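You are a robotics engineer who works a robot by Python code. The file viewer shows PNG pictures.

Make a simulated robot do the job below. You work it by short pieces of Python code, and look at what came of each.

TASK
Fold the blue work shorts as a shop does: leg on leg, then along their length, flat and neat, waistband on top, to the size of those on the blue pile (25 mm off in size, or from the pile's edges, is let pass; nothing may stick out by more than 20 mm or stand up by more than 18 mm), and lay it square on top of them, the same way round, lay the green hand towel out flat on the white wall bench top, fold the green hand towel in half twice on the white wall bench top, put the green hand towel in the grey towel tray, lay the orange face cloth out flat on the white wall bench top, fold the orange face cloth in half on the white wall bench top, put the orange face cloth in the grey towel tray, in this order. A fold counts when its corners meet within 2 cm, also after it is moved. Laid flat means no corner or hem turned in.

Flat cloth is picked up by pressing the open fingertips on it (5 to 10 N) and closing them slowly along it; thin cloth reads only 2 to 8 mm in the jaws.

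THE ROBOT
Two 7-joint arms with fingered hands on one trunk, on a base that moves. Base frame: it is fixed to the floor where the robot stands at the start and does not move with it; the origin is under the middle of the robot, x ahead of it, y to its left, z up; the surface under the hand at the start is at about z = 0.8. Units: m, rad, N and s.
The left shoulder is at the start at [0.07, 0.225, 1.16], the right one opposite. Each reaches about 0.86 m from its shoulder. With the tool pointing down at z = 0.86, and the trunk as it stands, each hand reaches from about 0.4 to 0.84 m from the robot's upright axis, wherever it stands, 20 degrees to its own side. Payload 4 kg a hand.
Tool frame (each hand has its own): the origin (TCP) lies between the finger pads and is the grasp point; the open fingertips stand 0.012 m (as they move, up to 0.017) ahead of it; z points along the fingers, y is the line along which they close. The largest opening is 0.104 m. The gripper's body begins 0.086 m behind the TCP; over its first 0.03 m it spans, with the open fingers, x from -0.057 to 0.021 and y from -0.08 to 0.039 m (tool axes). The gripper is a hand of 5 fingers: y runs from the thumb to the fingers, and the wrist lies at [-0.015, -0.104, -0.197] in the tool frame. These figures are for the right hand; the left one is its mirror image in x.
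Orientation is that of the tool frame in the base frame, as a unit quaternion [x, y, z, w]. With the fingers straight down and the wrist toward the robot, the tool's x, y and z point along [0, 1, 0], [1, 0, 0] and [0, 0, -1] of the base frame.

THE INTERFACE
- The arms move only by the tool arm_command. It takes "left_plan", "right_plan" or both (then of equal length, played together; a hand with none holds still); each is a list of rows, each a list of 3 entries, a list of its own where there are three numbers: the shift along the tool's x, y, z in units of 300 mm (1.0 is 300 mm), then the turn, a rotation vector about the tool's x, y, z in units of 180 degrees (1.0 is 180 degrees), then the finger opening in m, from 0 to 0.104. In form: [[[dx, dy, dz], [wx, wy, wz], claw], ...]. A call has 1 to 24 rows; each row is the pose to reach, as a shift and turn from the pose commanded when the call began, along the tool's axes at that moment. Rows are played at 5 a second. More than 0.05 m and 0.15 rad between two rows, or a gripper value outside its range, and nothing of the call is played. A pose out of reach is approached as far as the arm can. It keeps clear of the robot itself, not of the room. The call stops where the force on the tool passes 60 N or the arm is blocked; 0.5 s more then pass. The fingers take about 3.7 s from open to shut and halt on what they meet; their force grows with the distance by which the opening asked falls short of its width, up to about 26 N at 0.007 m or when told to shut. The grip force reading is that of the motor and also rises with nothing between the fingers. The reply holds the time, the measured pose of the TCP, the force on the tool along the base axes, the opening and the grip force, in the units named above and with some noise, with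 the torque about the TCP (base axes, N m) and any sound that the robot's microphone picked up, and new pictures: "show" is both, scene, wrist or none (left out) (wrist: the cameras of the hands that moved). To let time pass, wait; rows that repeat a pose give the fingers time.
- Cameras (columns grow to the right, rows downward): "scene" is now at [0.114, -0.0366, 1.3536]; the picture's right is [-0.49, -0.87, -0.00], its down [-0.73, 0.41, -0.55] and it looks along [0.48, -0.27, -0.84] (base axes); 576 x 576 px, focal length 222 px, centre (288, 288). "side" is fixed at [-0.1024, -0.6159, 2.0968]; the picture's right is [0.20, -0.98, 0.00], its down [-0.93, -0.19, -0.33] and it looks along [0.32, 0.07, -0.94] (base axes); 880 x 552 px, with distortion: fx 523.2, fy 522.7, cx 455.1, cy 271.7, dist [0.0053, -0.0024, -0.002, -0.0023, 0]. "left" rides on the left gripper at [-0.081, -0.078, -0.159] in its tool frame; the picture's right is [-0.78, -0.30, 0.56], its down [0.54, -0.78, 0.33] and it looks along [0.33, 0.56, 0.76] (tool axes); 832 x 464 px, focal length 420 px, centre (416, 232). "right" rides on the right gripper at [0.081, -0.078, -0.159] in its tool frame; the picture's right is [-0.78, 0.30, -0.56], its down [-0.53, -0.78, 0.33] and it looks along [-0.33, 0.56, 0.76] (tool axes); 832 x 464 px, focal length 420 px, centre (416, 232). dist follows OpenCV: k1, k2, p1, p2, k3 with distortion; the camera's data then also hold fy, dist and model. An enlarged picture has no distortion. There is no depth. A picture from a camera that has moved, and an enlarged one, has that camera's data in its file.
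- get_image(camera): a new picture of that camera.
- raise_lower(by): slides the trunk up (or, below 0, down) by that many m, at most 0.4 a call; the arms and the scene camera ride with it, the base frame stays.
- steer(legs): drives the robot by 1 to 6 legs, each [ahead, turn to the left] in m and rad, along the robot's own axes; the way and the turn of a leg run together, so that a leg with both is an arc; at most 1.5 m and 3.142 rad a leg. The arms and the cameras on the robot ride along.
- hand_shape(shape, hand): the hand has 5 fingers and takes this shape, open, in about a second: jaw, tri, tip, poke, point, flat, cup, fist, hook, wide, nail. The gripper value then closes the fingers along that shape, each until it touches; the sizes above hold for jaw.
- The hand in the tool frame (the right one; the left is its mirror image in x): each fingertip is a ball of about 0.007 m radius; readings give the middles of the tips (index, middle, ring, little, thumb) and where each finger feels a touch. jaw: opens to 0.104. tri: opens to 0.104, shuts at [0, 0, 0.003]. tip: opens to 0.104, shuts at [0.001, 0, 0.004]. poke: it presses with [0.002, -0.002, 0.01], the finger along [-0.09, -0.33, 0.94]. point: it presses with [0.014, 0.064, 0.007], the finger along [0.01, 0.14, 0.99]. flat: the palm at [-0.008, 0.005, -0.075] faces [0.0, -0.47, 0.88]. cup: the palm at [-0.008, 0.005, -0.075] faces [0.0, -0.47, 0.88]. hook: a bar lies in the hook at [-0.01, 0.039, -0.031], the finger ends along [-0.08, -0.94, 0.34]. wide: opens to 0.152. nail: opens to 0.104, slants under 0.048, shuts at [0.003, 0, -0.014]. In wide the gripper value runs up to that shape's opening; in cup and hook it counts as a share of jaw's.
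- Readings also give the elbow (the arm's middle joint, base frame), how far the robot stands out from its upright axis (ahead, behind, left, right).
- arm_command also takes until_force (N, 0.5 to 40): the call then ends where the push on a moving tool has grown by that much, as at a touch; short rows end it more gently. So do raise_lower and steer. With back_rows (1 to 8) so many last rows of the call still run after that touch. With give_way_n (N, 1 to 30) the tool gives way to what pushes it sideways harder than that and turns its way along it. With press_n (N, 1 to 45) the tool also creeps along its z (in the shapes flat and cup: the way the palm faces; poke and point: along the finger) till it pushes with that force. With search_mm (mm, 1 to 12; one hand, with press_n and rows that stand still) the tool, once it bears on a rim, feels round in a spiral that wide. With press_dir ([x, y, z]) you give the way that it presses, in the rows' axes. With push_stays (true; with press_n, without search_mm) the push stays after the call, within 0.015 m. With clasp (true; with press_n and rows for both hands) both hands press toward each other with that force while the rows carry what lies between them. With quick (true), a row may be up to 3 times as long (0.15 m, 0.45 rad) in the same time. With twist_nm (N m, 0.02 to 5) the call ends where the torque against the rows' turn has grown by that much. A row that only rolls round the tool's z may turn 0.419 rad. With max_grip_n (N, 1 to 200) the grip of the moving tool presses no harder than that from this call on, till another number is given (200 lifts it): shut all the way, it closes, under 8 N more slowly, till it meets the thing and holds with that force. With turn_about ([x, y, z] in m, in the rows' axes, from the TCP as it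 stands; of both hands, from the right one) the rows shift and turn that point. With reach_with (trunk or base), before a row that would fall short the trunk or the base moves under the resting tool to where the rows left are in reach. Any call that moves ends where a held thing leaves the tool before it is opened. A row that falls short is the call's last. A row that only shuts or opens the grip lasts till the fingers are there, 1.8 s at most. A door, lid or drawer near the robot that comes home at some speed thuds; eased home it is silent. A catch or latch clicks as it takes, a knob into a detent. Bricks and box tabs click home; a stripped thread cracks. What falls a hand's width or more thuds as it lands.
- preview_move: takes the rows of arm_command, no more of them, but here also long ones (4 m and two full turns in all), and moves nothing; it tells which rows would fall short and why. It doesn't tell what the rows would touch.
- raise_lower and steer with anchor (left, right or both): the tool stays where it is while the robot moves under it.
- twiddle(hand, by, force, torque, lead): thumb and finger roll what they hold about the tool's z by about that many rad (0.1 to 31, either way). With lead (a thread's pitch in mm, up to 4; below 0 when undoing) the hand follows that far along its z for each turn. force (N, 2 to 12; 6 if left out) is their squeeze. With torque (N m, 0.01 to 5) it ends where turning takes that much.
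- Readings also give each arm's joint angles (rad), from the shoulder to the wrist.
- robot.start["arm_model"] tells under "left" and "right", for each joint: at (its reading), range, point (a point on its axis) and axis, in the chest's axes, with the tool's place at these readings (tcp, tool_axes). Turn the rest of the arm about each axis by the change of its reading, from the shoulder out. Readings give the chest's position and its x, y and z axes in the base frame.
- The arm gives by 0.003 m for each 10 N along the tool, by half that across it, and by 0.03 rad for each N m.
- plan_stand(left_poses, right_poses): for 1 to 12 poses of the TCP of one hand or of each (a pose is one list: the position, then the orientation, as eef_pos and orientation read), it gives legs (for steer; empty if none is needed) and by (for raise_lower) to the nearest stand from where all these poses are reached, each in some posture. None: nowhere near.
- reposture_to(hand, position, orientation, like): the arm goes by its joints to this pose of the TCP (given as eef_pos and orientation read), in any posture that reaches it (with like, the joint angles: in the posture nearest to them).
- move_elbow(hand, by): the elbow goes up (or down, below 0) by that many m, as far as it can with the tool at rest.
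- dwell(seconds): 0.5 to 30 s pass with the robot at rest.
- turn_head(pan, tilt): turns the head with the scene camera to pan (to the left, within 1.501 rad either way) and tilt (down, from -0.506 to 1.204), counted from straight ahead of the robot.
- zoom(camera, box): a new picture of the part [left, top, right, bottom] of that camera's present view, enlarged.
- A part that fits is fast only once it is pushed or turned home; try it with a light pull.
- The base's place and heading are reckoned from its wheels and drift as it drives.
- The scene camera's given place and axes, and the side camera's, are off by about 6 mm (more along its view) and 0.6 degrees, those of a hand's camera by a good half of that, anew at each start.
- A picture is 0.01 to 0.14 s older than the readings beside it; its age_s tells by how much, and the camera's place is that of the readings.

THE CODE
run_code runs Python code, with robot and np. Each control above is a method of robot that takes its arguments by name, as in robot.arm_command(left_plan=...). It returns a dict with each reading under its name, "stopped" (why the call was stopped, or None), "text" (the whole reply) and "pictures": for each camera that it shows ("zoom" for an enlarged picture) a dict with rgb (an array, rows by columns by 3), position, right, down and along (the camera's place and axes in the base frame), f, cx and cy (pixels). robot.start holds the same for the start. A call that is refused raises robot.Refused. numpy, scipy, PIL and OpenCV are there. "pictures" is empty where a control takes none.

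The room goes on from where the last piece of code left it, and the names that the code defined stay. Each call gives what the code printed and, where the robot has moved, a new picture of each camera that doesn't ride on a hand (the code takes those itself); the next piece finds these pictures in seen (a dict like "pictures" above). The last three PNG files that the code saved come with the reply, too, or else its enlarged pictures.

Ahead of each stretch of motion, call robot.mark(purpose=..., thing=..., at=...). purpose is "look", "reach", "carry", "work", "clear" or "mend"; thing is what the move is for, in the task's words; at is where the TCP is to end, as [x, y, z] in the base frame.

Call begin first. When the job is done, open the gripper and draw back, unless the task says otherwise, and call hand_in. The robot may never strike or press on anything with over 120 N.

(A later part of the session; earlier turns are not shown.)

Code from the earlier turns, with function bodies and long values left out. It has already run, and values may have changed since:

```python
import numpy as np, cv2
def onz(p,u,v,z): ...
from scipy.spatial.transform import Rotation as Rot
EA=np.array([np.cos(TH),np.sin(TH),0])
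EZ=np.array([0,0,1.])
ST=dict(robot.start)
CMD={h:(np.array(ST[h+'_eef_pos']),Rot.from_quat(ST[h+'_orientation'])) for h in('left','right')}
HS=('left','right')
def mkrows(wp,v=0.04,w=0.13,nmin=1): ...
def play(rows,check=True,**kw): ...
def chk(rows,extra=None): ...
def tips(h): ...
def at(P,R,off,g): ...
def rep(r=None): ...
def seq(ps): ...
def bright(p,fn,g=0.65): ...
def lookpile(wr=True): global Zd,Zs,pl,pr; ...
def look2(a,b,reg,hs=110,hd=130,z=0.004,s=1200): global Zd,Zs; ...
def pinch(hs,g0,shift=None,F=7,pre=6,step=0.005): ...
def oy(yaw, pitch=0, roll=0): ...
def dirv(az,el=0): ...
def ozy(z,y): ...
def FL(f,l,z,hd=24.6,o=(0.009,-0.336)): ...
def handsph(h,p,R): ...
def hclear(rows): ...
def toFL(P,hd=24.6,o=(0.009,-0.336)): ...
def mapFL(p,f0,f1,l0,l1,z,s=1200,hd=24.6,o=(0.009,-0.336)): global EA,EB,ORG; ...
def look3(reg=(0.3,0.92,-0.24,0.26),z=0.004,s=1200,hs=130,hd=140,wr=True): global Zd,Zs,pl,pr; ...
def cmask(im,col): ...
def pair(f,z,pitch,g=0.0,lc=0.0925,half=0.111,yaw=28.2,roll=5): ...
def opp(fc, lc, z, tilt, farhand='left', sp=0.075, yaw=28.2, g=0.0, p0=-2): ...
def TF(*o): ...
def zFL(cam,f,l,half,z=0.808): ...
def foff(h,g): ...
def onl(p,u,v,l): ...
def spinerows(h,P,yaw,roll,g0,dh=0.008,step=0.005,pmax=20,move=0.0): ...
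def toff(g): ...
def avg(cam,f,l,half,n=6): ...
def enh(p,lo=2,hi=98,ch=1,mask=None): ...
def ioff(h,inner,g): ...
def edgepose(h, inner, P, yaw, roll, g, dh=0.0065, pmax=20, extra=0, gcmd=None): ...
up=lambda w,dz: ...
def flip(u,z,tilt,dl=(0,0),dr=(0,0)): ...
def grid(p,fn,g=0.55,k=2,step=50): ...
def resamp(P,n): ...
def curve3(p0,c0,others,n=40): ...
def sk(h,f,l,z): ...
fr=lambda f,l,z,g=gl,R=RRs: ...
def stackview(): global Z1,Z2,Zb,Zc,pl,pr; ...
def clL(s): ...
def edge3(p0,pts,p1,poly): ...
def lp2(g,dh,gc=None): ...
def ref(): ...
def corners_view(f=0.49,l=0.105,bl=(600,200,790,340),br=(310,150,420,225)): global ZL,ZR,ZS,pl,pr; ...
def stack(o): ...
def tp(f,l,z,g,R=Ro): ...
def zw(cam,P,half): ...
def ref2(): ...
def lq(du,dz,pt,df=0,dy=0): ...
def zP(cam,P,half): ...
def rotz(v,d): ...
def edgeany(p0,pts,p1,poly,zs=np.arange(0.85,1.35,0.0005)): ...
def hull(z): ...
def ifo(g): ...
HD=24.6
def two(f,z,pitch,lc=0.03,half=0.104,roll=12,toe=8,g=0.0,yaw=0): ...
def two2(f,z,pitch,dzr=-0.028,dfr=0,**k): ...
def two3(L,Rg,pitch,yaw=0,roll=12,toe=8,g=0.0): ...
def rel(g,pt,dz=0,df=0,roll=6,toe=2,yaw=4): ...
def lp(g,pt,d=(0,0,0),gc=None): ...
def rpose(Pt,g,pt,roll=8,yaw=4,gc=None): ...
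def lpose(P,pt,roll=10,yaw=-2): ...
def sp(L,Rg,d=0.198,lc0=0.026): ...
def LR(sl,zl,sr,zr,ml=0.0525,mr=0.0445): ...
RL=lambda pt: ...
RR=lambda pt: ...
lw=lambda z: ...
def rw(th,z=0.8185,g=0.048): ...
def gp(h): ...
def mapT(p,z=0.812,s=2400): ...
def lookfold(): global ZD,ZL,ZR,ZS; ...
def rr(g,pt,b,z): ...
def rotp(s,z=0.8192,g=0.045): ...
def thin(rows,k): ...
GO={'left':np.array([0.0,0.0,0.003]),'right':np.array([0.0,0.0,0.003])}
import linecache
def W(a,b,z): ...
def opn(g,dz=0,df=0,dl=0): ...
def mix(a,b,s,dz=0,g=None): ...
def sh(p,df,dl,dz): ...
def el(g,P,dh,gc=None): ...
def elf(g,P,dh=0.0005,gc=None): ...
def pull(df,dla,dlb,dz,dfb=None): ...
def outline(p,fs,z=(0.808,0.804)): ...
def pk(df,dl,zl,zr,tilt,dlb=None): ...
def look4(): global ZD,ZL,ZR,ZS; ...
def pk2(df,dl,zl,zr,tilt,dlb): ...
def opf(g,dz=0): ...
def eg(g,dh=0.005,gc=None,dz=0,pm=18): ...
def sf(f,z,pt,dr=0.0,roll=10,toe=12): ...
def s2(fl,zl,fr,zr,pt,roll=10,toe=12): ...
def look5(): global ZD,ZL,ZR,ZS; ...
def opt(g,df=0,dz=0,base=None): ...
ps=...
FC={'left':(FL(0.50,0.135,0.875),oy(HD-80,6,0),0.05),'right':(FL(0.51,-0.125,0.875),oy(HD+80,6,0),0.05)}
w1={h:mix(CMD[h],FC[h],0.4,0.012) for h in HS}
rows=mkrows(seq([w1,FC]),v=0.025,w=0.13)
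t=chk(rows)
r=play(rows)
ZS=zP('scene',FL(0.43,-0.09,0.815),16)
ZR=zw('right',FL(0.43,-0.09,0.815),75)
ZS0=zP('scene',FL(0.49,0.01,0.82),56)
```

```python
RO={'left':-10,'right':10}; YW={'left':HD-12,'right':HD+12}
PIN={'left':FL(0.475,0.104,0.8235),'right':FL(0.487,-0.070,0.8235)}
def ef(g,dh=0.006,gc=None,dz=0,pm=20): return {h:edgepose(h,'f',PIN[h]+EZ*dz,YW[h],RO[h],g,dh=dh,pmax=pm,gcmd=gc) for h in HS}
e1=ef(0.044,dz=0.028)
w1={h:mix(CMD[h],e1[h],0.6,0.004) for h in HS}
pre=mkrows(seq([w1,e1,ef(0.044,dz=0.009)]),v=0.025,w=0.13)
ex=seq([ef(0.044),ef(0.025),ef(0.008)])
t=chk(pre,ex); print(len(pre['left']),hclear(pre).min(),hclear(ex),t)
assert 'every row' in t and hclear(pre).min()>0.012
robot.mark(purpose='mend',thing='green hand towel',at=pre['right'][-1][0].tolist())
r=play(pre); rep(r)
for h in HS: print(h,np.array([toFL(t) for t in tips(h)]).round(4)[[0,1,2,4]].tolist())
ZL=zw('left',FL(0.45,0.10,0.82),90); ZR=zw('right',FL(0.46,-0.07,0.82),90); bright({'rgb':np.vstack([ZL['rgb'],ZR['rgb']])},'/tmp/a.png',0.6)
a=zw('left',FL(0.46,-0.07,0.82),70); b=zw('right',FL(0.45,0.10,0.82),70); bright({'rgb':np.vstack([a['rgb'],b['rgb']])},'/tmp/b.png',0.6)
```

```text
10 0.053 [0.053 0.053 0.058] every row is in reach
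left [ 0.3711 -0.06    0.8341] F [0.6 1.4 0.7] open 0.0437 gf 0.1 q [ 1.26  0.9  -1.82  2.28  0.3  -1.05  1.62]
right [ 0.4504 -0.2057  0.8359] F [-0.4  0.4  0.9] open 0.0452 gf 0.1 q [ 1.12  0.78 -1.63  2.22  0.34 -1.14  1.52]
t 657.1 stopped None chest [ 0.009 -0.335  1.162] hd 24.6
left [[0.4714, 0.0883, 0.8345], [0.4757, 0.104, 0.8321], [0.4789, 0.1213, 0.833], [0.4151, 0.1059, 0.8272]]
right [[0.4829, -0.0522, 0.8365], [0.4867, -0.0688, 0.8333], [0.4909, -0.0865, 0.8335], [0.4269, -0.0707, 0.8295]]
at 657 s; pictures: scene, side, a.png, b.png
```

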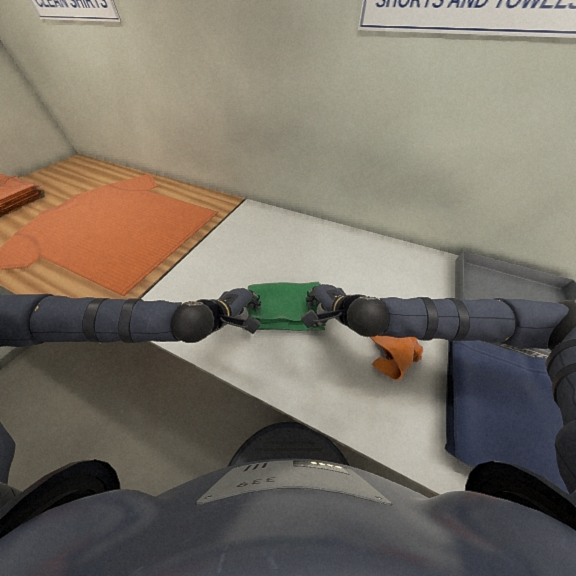

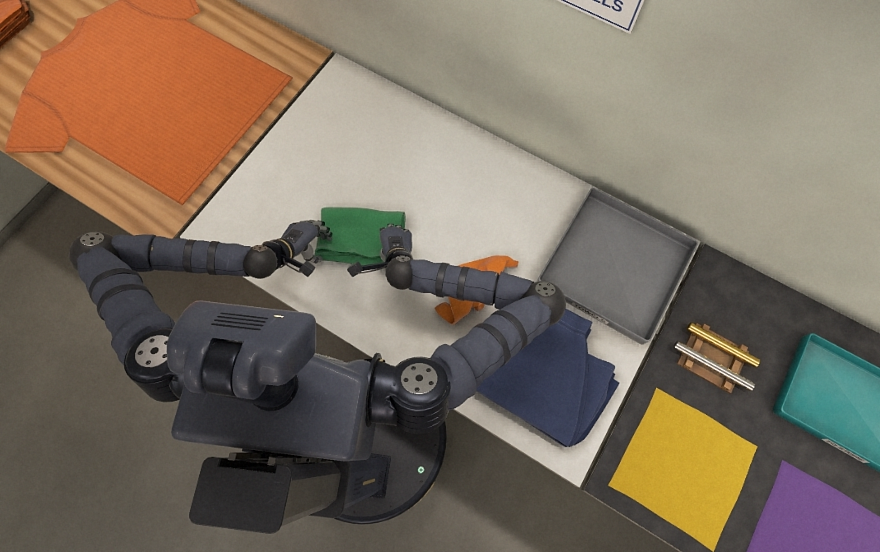

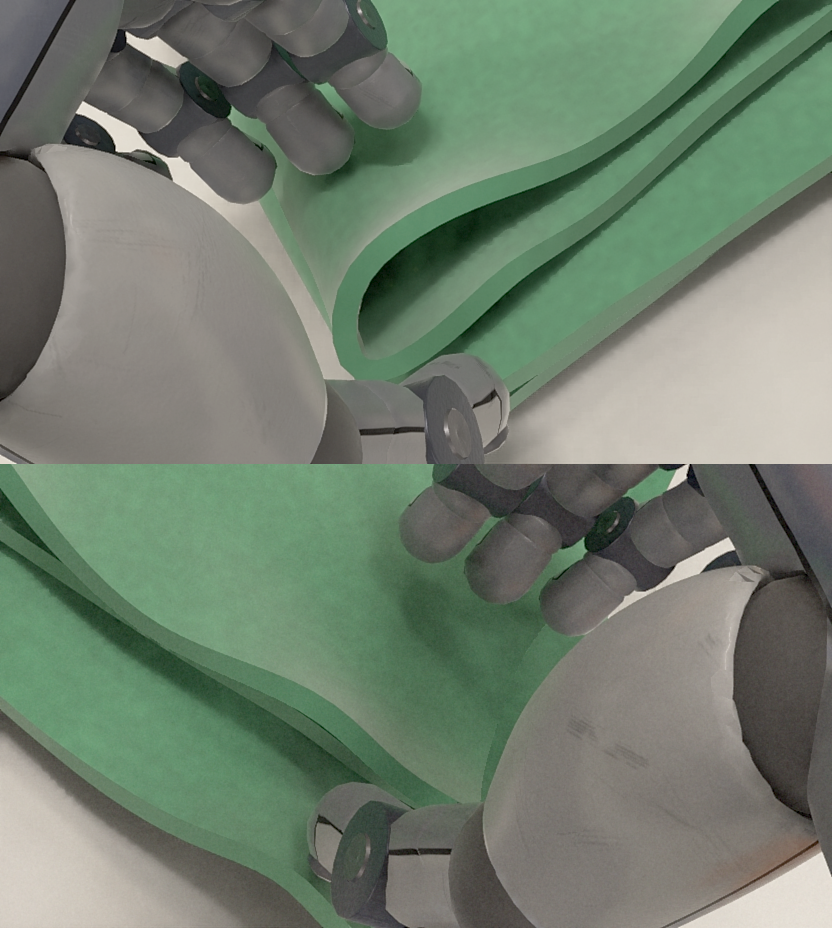

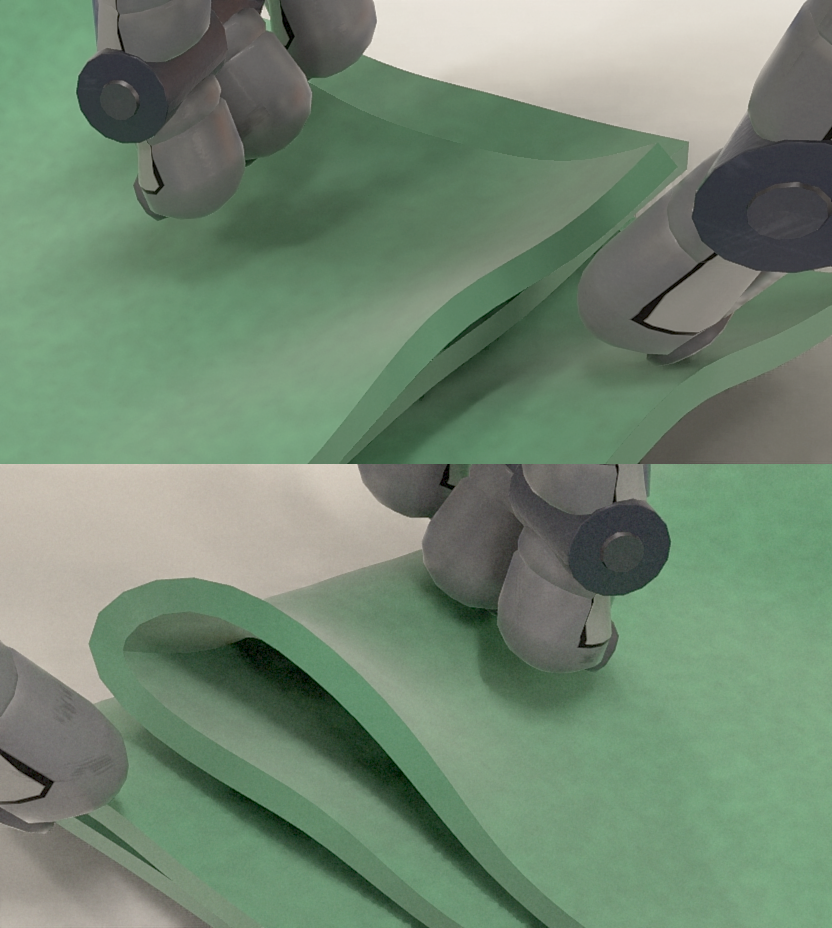

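```python
DH={'left':0.0055,'right':0.0075}
def ef(g,gc=None,dz=0,pm=20): return {h:edgepose(h,'f',PIN[h]+EZ*dz,YW[h],RO[h],g,dh=DH[h],pmax=pm,gcmd=gc) for h in HS}
r=play(seq([ef(0.044,dz=0.003),ef(0.044),ef(0.044),ef(0.039),ef(0.034),ef(0.029),ef(0.024)])); rep(r)
for h in HS: print(h,np.array([toFL(t) for t in tips(h)]).round(4)[[0,1,2,4]].tolist())
ZL=zw('left',FL(0.45,0.10,0.82),90); ZR=zw('right',FL(0.46,-0.07,0.82),90); bright({'rgb':np.vstack([ZL['rgb'],ZR['rgb']])},'/tmp/a.png',0.6)
a=zw('left',FL(0.46,-0.07,0.82),70); b=zw('right',FL(0.45,0.10,0.82),70); bright({'rgb':np.vstack([a['rgb'],b['rgb']])},'/tmp/b.png',0.6)
```

```text
left [ 0.3806 -0.057   0.8259] F [0.3 0.6 0.6] open 0.0144 gf 1.2 q [ 1.22  0.89 -1.81  2.25  0.19 -1.03  1.64]
right [ 0.4591 -0.2     0.8258] F [-1.1  0.2  3.3] open 0.0144 gf 1.1 q [ 1.05  0.79 -1.64  2.2   0.14 -1.11  1.57]
t 659.6 stopped None chest [ 0.009 -0.336  1.162] hd 24.6
left [[0.4656, 0.0898, 0.8254], [0.4703, 0.1061, 0.8225], [0.4699, 0.1234, 0.8229], [0.4414, 0.1003, 0.8214]]
right [[0.4768, -0.0541, 0.8253], [0.4814, -0.0711, 0.8231], [0.481, -0.0881, 0.8234], [0.4535, -0.0667, 0.8214]]
at 660 s; pictures: scene, side, a.png, b.png
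```

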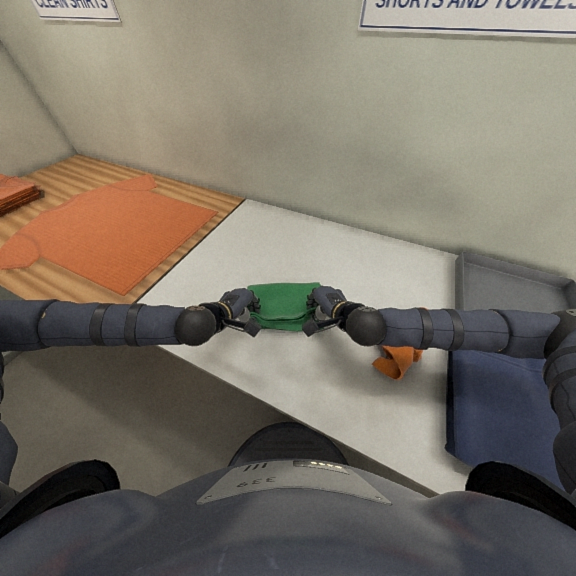

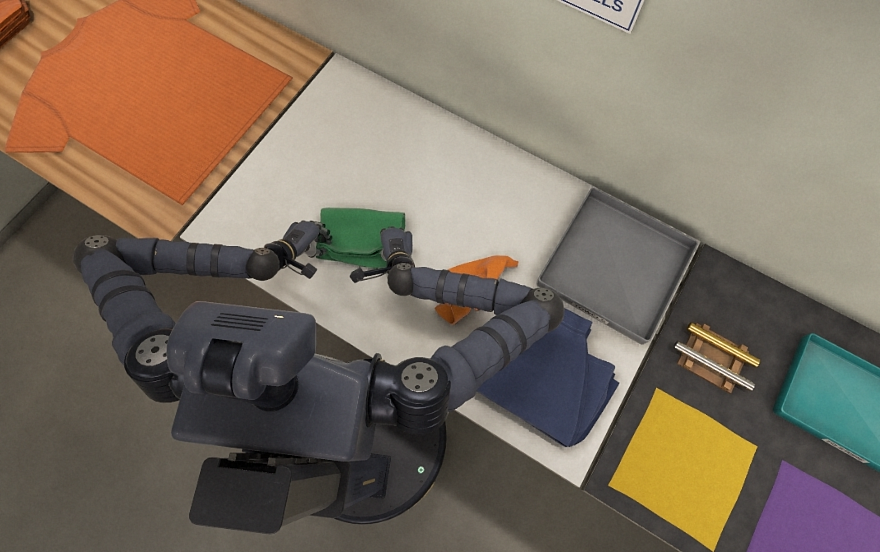

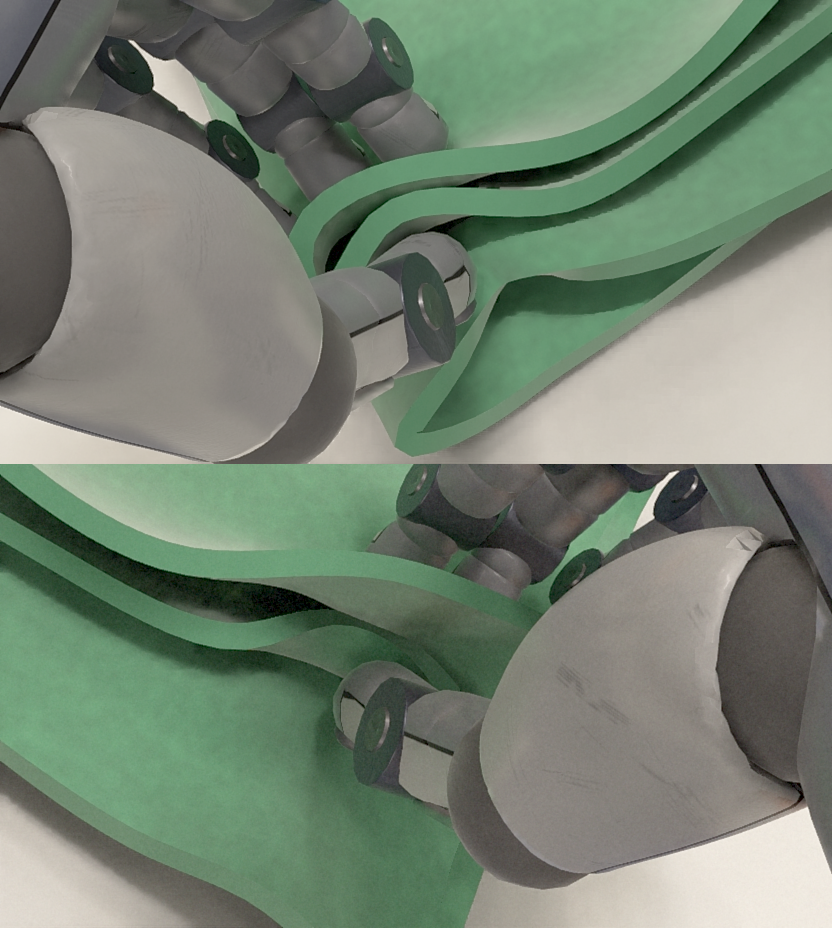

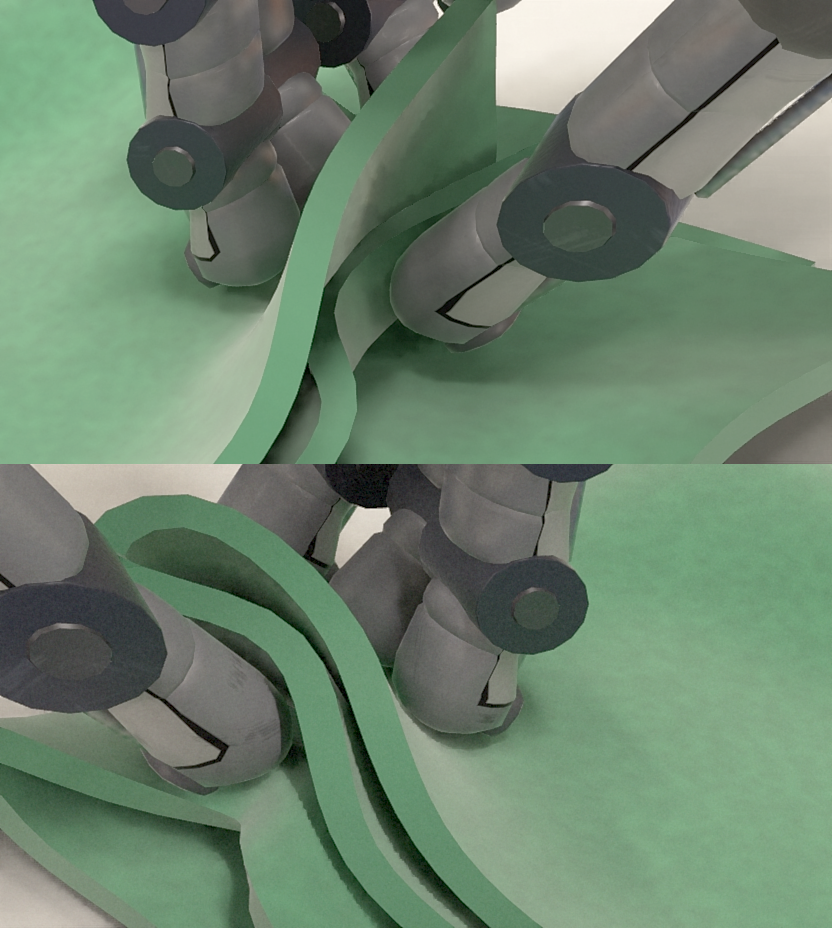

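```python
TH={h:tips(h)[4].copy() for h in HS}
def tp(pt,g,df,dz,gc=None):
    o={}; e=dirv(HD+90)
    for h,s in (('left',1),('right',-1)):
        R=Rot.from_rotvec(-e*np.radians(pt))*oy(HD-s*12,0,-s*10)
        p=at(TH[h]+dirv(HD)*df[h]+EZ*dz[h],R,toff(g),g); o[h]=(p[0],R,g if gc is None else gc)
    return o
D=lambda a,b:{'left':a,'right':b}
ps=[tp(15,0.024,D(0,0),D(0.001,0)),tp(22,0.026,D(0.0,0.001),D(0.003,0)),tp(29,0.028,D(0.001,0.003),D(0.004,0)),tp(35,0.028,D(0.003,0.007),D(0.004,0)),tp(39,0.028,D(0.005,0.012),D(0.004,0)),tp(39,0.028,D(0.006,0.015),D(0.004,0))]
rows=seq(ps); t=chk(rows); print(hclear(rows).min(),t)
assert 'every row' in t and hclear(rows).min()>0.012
r=play(rows); rep(r)
for h in HS: print(h,np.array([toFL(t) for t in tips(h)]).round(4)[[0,1,2,4]].tolist())
def cross():
    global XL,XR
    XL=zw('left',tips('right')[4]+EZ*0.005,70); XR=zw('right',tips('left')[4]+EZ*0.005,70); bright({'rgb':np.vstack([XL['rgb'],XR['rgb']])},'/tmp/b.png',0.6)
cross()
```

```text
0.037 every row is in reach
left [ 0.389  -0.0553  0.8401] F [-1.6  1.   1.5] open 0.0277 gf 0.0 q [ 0.99  0.85 -1.88  2.26 -0.6  -1.26  1.78]
right [ 0.475  -0.1912  0.8377] F [-2.3 -1.9  1.8] open 0.0304 gf 0.1 q [ 0.9   0.74 -1.72  2.17 -0.55 -1.24  1.68]
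Traceback (most recent call last):
  File "code300", line 12, in <module>
    r=play(rows); rep(r)
                  ~~~^^^
  File "code34", line 25, in rep
    print('t',ST['time_s'],'stopped',r.get('stopped'),'chest',PB(ST['chest position']).round(3),'hd',round(np.degrees(ST['robot x, y, heading'][2]-TH),1))
                                                                                                                      ~~~~~~~~~~~~~~~~~~~~~~~~~~~~^~~
TypeError: unsupported operand type(s) for -: 'float' and 'dict'
at 662 s; pictures: scene, side
```

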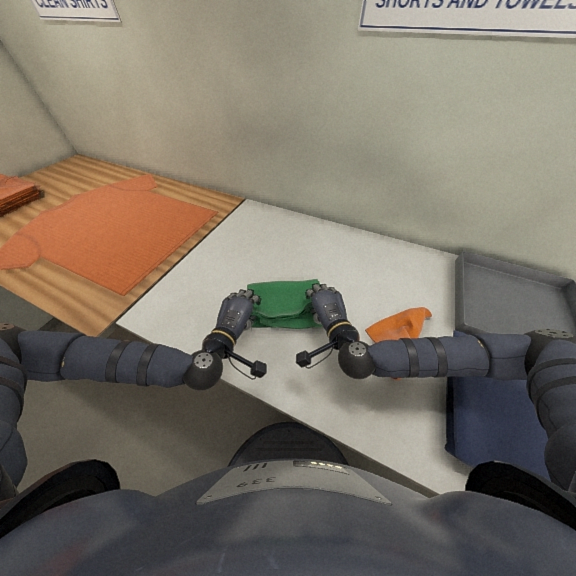

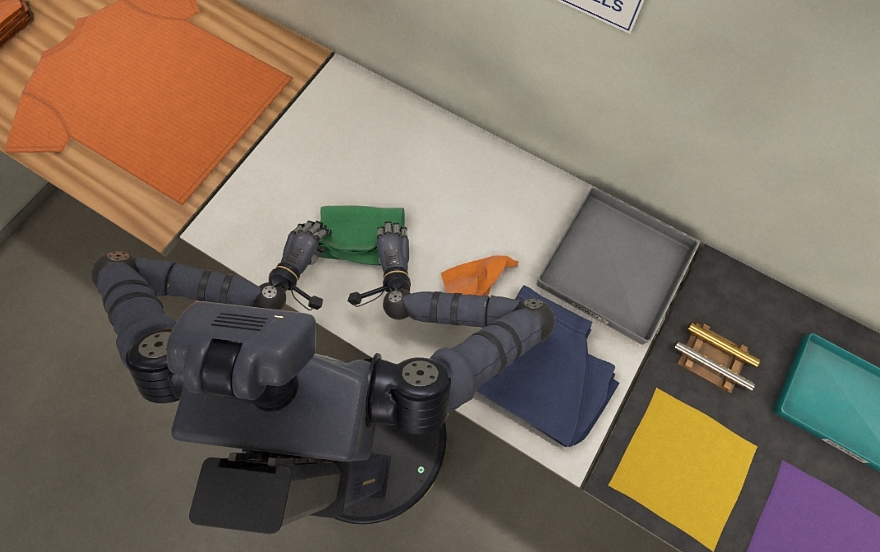

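```python
THB=TH
import re
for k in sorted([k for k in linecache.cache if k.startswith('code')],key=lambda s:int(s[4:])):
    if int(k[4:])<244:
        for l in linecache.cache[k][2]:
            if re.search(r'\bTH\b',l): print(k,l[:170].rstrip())
TH=float(np.arctan2(EA[1],EA[0])); print(np.degrees(TH)); rep(r)
for h in HS: print(h,np.array([toFL(t) for t in tips(h)]).round(4)[[0,1,2,4]].tolist())
def cross():
    global XL,XR
    XL=zw('left',tips('right')[4]+EZ*0.005,70); XR=zw('right',tips('left')[4]+EZ*0.005,70); bright({'rgb':np.vstack([XL['rgb'],XR['rgb']])},'/tmp/b.png',0.6)
cross()
ZS=zP('scene',FL(0.50,0.01,0.83),56); bright(ZS,'/tmp/c.png',0.6)
```

```text
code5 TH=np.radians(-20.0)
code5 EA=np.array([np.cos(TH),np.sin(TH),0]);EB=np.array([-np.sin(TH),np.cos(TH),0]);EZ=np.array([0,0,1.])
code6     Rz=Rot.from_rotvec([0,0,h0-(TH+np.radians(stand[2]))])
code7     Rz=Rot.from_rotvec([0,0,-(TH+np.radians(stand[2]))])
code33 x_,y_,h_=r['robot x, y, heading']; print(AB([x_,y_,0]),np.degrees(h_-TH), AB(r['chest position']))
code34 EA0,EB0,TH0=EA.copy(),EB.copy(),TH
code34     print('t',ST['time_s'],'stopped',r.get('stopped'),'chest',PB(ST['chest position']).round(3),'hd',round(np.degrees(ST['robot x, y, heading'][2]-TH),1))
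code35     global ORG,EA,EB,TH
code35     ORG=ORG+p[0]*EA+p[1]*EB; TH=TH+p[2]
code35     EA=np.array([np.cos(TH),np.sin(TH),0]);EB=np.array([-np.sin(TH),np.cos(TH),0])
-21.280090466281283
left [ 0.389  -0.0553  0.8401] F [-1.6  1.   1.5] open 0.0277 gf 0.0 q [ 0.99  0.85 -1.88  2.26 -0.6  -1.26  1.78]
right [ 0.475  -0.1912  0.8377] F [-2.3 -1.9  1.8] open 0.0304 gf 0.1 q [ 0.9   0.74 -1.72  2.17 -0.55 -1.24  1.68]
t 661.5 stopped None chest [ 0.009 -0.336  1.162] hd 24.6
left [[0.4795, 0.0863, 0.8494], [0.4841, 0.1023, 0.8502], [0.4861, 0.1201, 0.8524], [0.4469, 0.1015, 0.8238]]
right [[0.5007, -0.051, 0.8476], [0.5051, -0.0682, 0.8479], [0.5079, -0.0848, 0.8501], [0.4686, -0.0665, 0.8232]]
at 662 s; pictures: b.png, c.png
```

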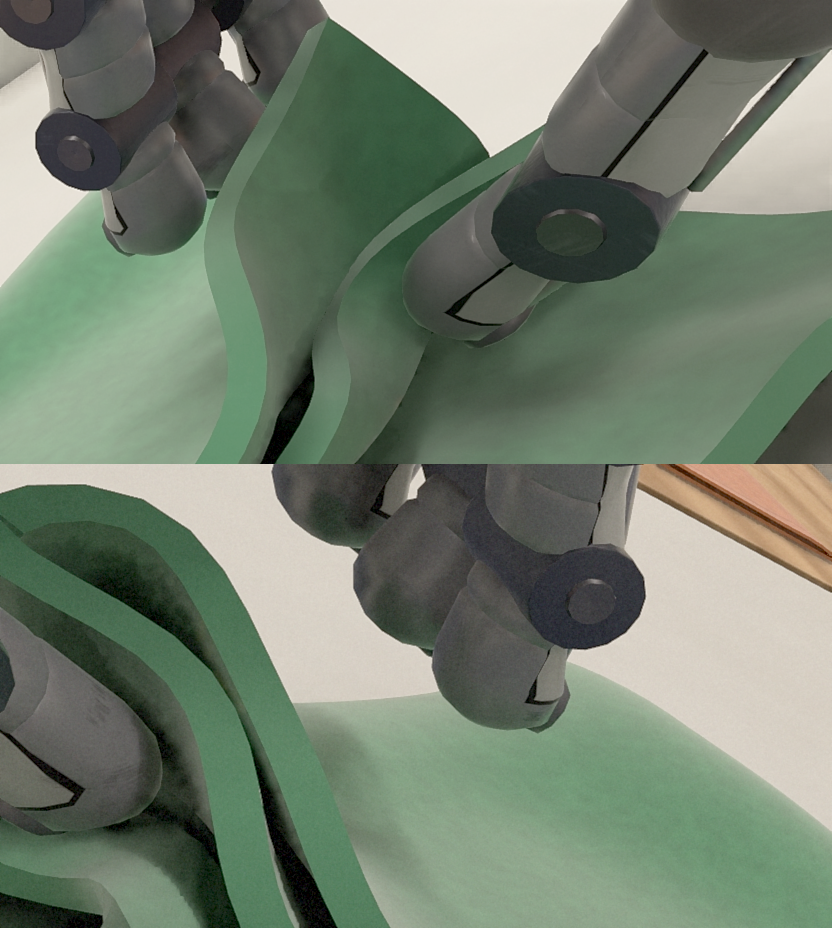

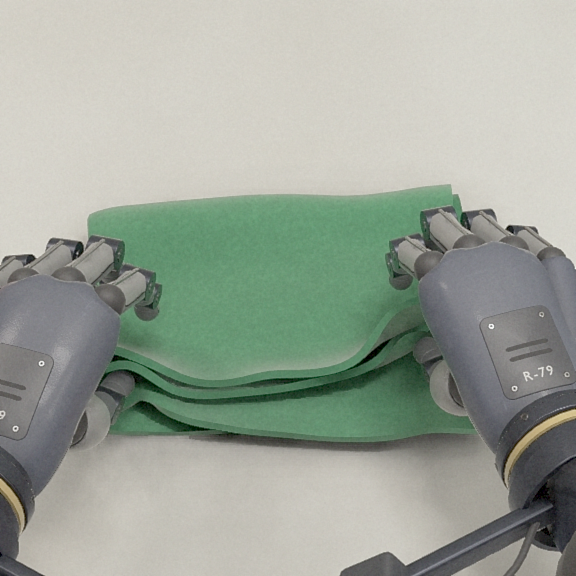

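```python
ZS=zP('scene',FL(0.47,-0.05,0.835),16); bright(ZS,'/tmp/a.png',0.6)
ZR=zw('right',FL(0.475,-0.06,0.835),70); bright(ZR,'/tmp/b.png',0.6)
ZD=zP('side',FL(0.47,-0.05,0.835),14); bright(ZD,'/tmp/c.png',0.6)
```

```text
at 662 s; pictures: a.png, b.png, c.png
```

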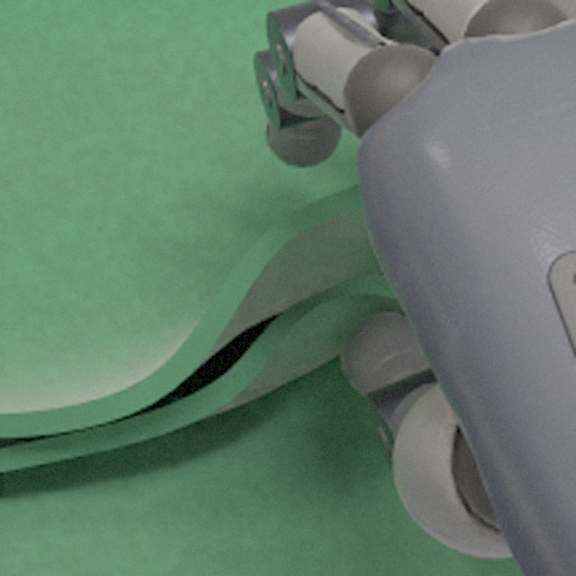

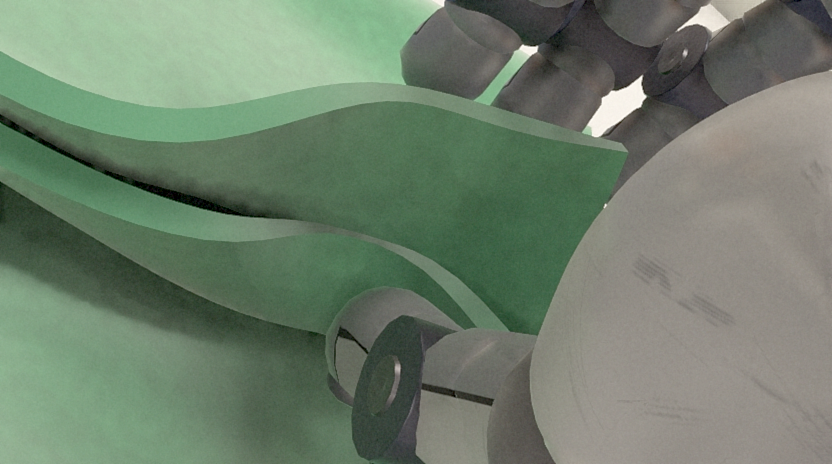

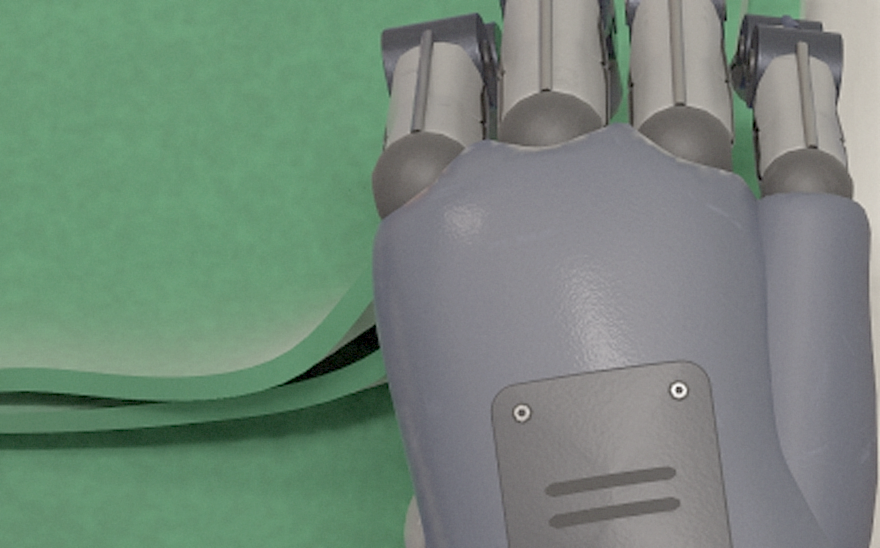

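```python
print('Bo'); edgeany(ZR,[(330,100),(400,92),(480,110),(560,132),(622,149)],XL,[(230,440),(250,350),(222,260),(225,185),(262,125),(300,55),(324,20)])
print('Bi'); edgeany(ZR,[(240,228),(320,228),(390,248),(440,280),(490,325)],XL,[(310,450),(332,380),(328,320),(350,268),(400,220),(470,175),(540,135)])
TF((ZR,624,149),(XL,325,20))
```

```text
Bo
[ 0.4732 -0.0397  0.8432] 0.5 | [ 0.4783 -0.0464  0.848 ] 0.4 | [ 0.4913 -0.0581  0.8482] 0.3 | [ 0.4881 -0.0679  0.8541] 0.5 | [ 0.486  -0.0753  0.8584] 0.2 | 
Bi
[ 0.4641 -0.0406  0.8263] 0.2 | [ 0.4232 -0.0424  0.8545] 0.3 | [ 0.4552 -0.0546  0.8411] 0.1 | [ 0.4714 -0.0654  0.8338] 0.2 | [ 0.5536 -0.0986  0.7918] 0.2 | 
[ 0.4859 -0.0755  0.8585] [0.0001 0.0001]
at 662 s; pictures: none, as the robot has not moved
```

```python
def tq(pt,g,gc=None):
    o={}; e=dirv(HD+90); df=D(0.006,0.015); dz=D(0.004,0.001)
    for h,s in (('left',1),('right',-1)):
        R=Rot.from_rotvec(-e*np.radians(pt))*oy(HD-s*12,0,-s*10)
        p=at(THB[h]+dirv(HD)*df[h]+EZ*dz[h],R,toff(g),g); o[h]=(p[0],R,g if gc is None else gc)
    return o
ps=[tq(36,0.023),tq(34,0.017),tq(33,0.011),tq(33,0.006)]+[tq(33,0.005,0.0)]*4
robot.mark(purpose='mend',thing='green hand towel',at=ps[-1]['right'][0].tolist())
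r=play(seq(ps)); rep(r)
for h in HS:
    t=np.array(ST[h+'_fingertips']); GO[h]=t[0]*0.25+t[1]*0.25+t[4]*0.5
gl,gr=toFL(gp('left')),toFL(gp('right')); print(gl,gr)
lL,lR=0.0975,-0.062
ps=[s2(gl[0]+0.003,0.848,gr[0]-0.003,0.846,34),s2(gl[0]+0.03,0.885,gr[0]+0.015,0.882,34)]
rows=mkrows(seq(ps),v=0.012,w=0.08); print(hclear(rows).min())
r=play(rows); rep(r)
cross(); ZS=zP('scene',FL(0.50,0.01,0.84),56); bright(ZS,'/tmp/c.png',0.6)
```

```text
left [ 0.3818 -0.0569  0.833 ] F [0.6 2.  1.1] open 0.0038 gf 26.2 q [ 1.01  0.86 -1.87  2.28 -0.47 -1.23  1.76]
right [ 0.4692 -0.1966  0.8314] F [-0.8  1.2  1.1] open 0.0 gf 25.8 q [ 0.93  0.76 -1.72  2.2  -0.4  -1.22  1.66]
t 664.3 stopped None chest [ 0.009 -0.336  1.163] hd 24.6
[0.45763454 0.09679214 0.83246707] [ 0.47510637 -0.06567239  0.82543916]
0.037
left [ 0.4083 -0.0437  0.8855] F [-1.6  0.1  0.1] open 0.0038 gf 25.6 q [ 1.15  0.89 -1.8   2.33 -0.28 -1.21  1.69]
right [ 0.4803 -0.1868  0.8878] F [-1.8 -0.7 -1.4] open 0.0 gf 26.1 q [ 1.04  0.76 -1.65  2.28 -0.24 -1.27  1.57]
t 665.9 stopped None chest [ 0.01  -0.336  1.161] hd 24.6
at 666 s; pictures: scene, side, b.png, c.png
```

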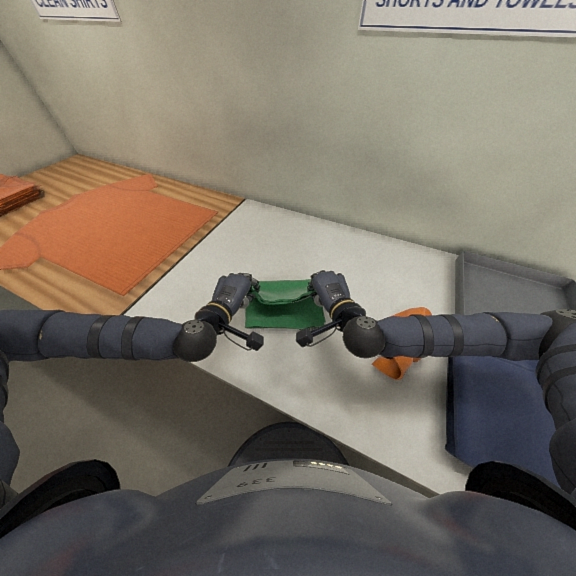

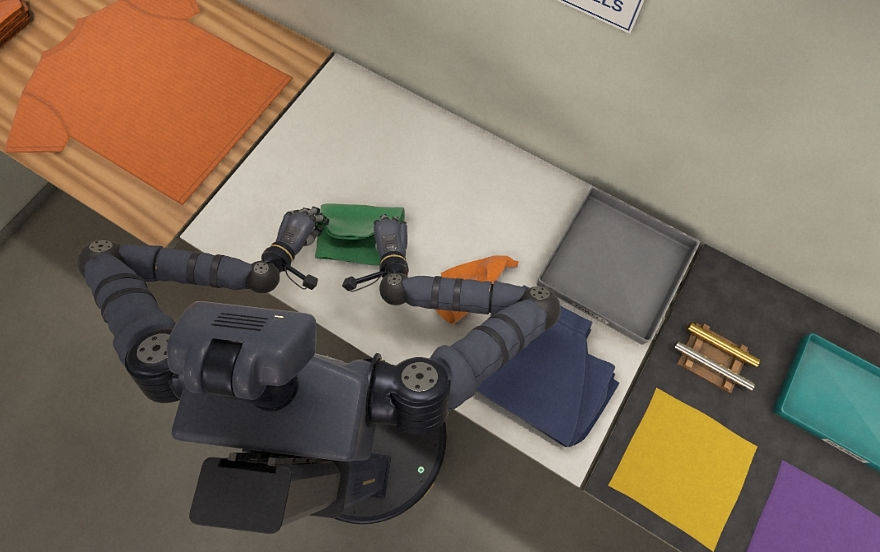

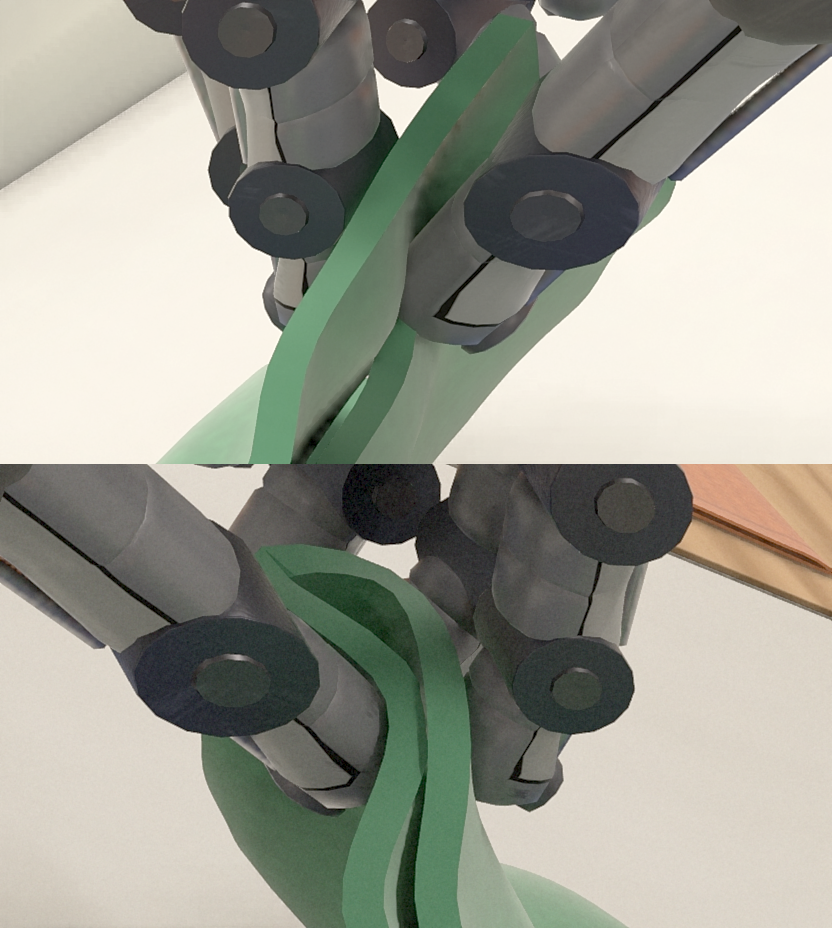

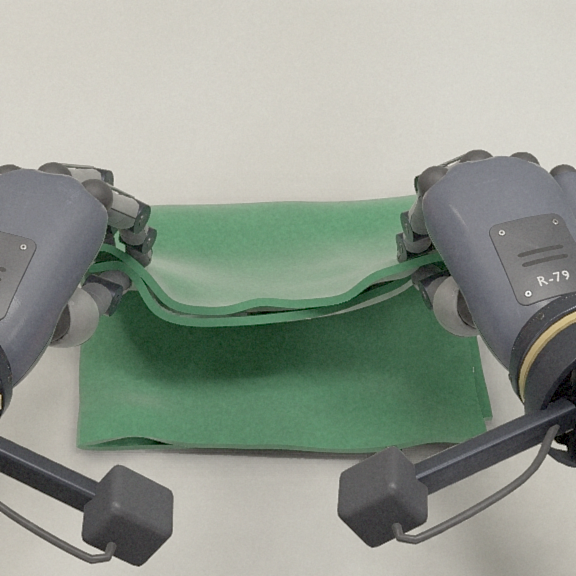

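```python
ZR=zw('right',tips('right')[4],60); bright(ZR,'/tmp/a.png',0.55)
Z=zP('scene',tips('right')[4],12); bright(Z,'/tmp/b.png',0.55)
for nm,uv,z in [('A left',(77,447),0.806),('Ai',(486,440),0.811),('Ao',(492,418),0.803)]: print(nm,toFL(onz(ZS,*uv,z)).round(4))
print(ST['right_fingertips'])
```

```text
A left [0.4209 0.1247 0.806 ]
Ai [ 0.4231 -0.0953  0.811 ]
Ao [ 0.4409 -0.1014  0.803 ]
[[0.0059, 0.003, 0.005], [-0.008, 0.0036, 0.005], [-0.027, -0.0015, -0.0004], [-0.0421, 0.001, -0.0119], [-0.0003, -0.0097, 0.0029]]
at 666 s; pictures: a.png, b.png
```

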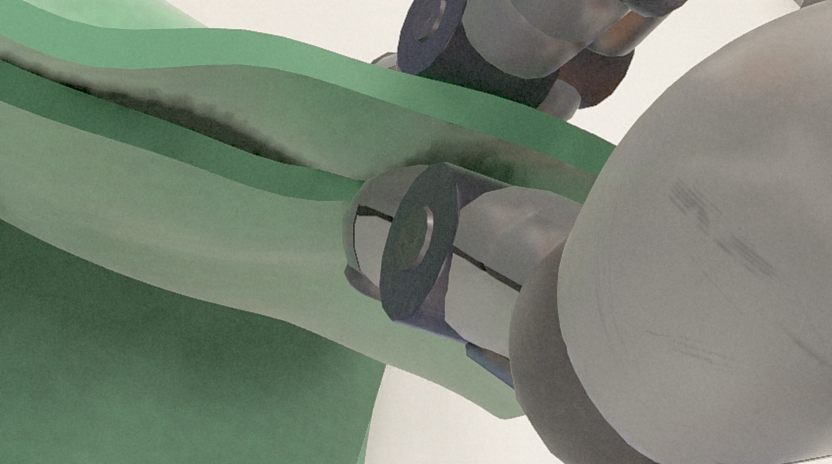

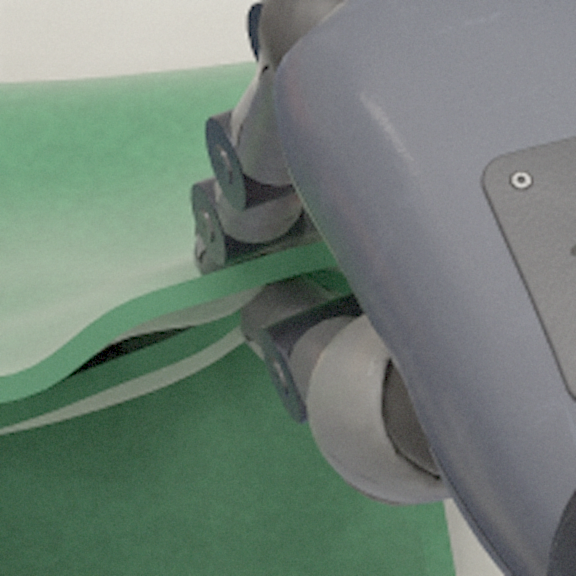

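```python
lL,lR=0.1025,-0.0665
WP=[s2(0.525,0.922,0.535,0.922,36),s2(0.575,0.94,0.587,0.94,33),s2(0.625,0.925,0.637,0.925,26),s2(0.675,0.885,0.687,0.885,17),s2(0.712,0.855,0.724,0.855,12),s2(0.728,0.848,0.740,0.848,12)]
rows=mkrows(seq(WP),v=0.018,w=0.08); t=chk(rows); print(len(rows['left']),hclear(rows).min(),t)
assert 'every row' in t
robot.mark(purpose='mend',thing='green hand towel',at=WP[-1]['right'][0].tolist())
r=play(rows); rep(r)
cross(); ZS=zP('scene',FL(0.58,0.01,0.82),66); bright(ZS,'/tmp/c.png',0.6)
ZS2=zP('scene',FL(0.46,-0.085,0.81),16); bright(ZS2,'/tmp/a.png',0.6)
```

```text
17 0.041 every row is in reach
left [0.6252 0.0612 0.8497] F [ 0.3  1.4 -0.6] open 0.003 gf 25.7 q [ 1.47  0.48 -1.88  1.23  0.92 -0.48  1.07]
right [ 0.7114 -0.0858  0.8533] F [-1.3 -0.5  1.5] open 0.0 gf 25.8 q [ 1.36  0.36 -1.66  1.09  0.92 -0.59  0.9 ]
t 670.0 stopped None chest [ 0.009 -0.336  1.162] hd 24.6
at 670 s; pictures: scene, side, b.png, c.png, a.png
```

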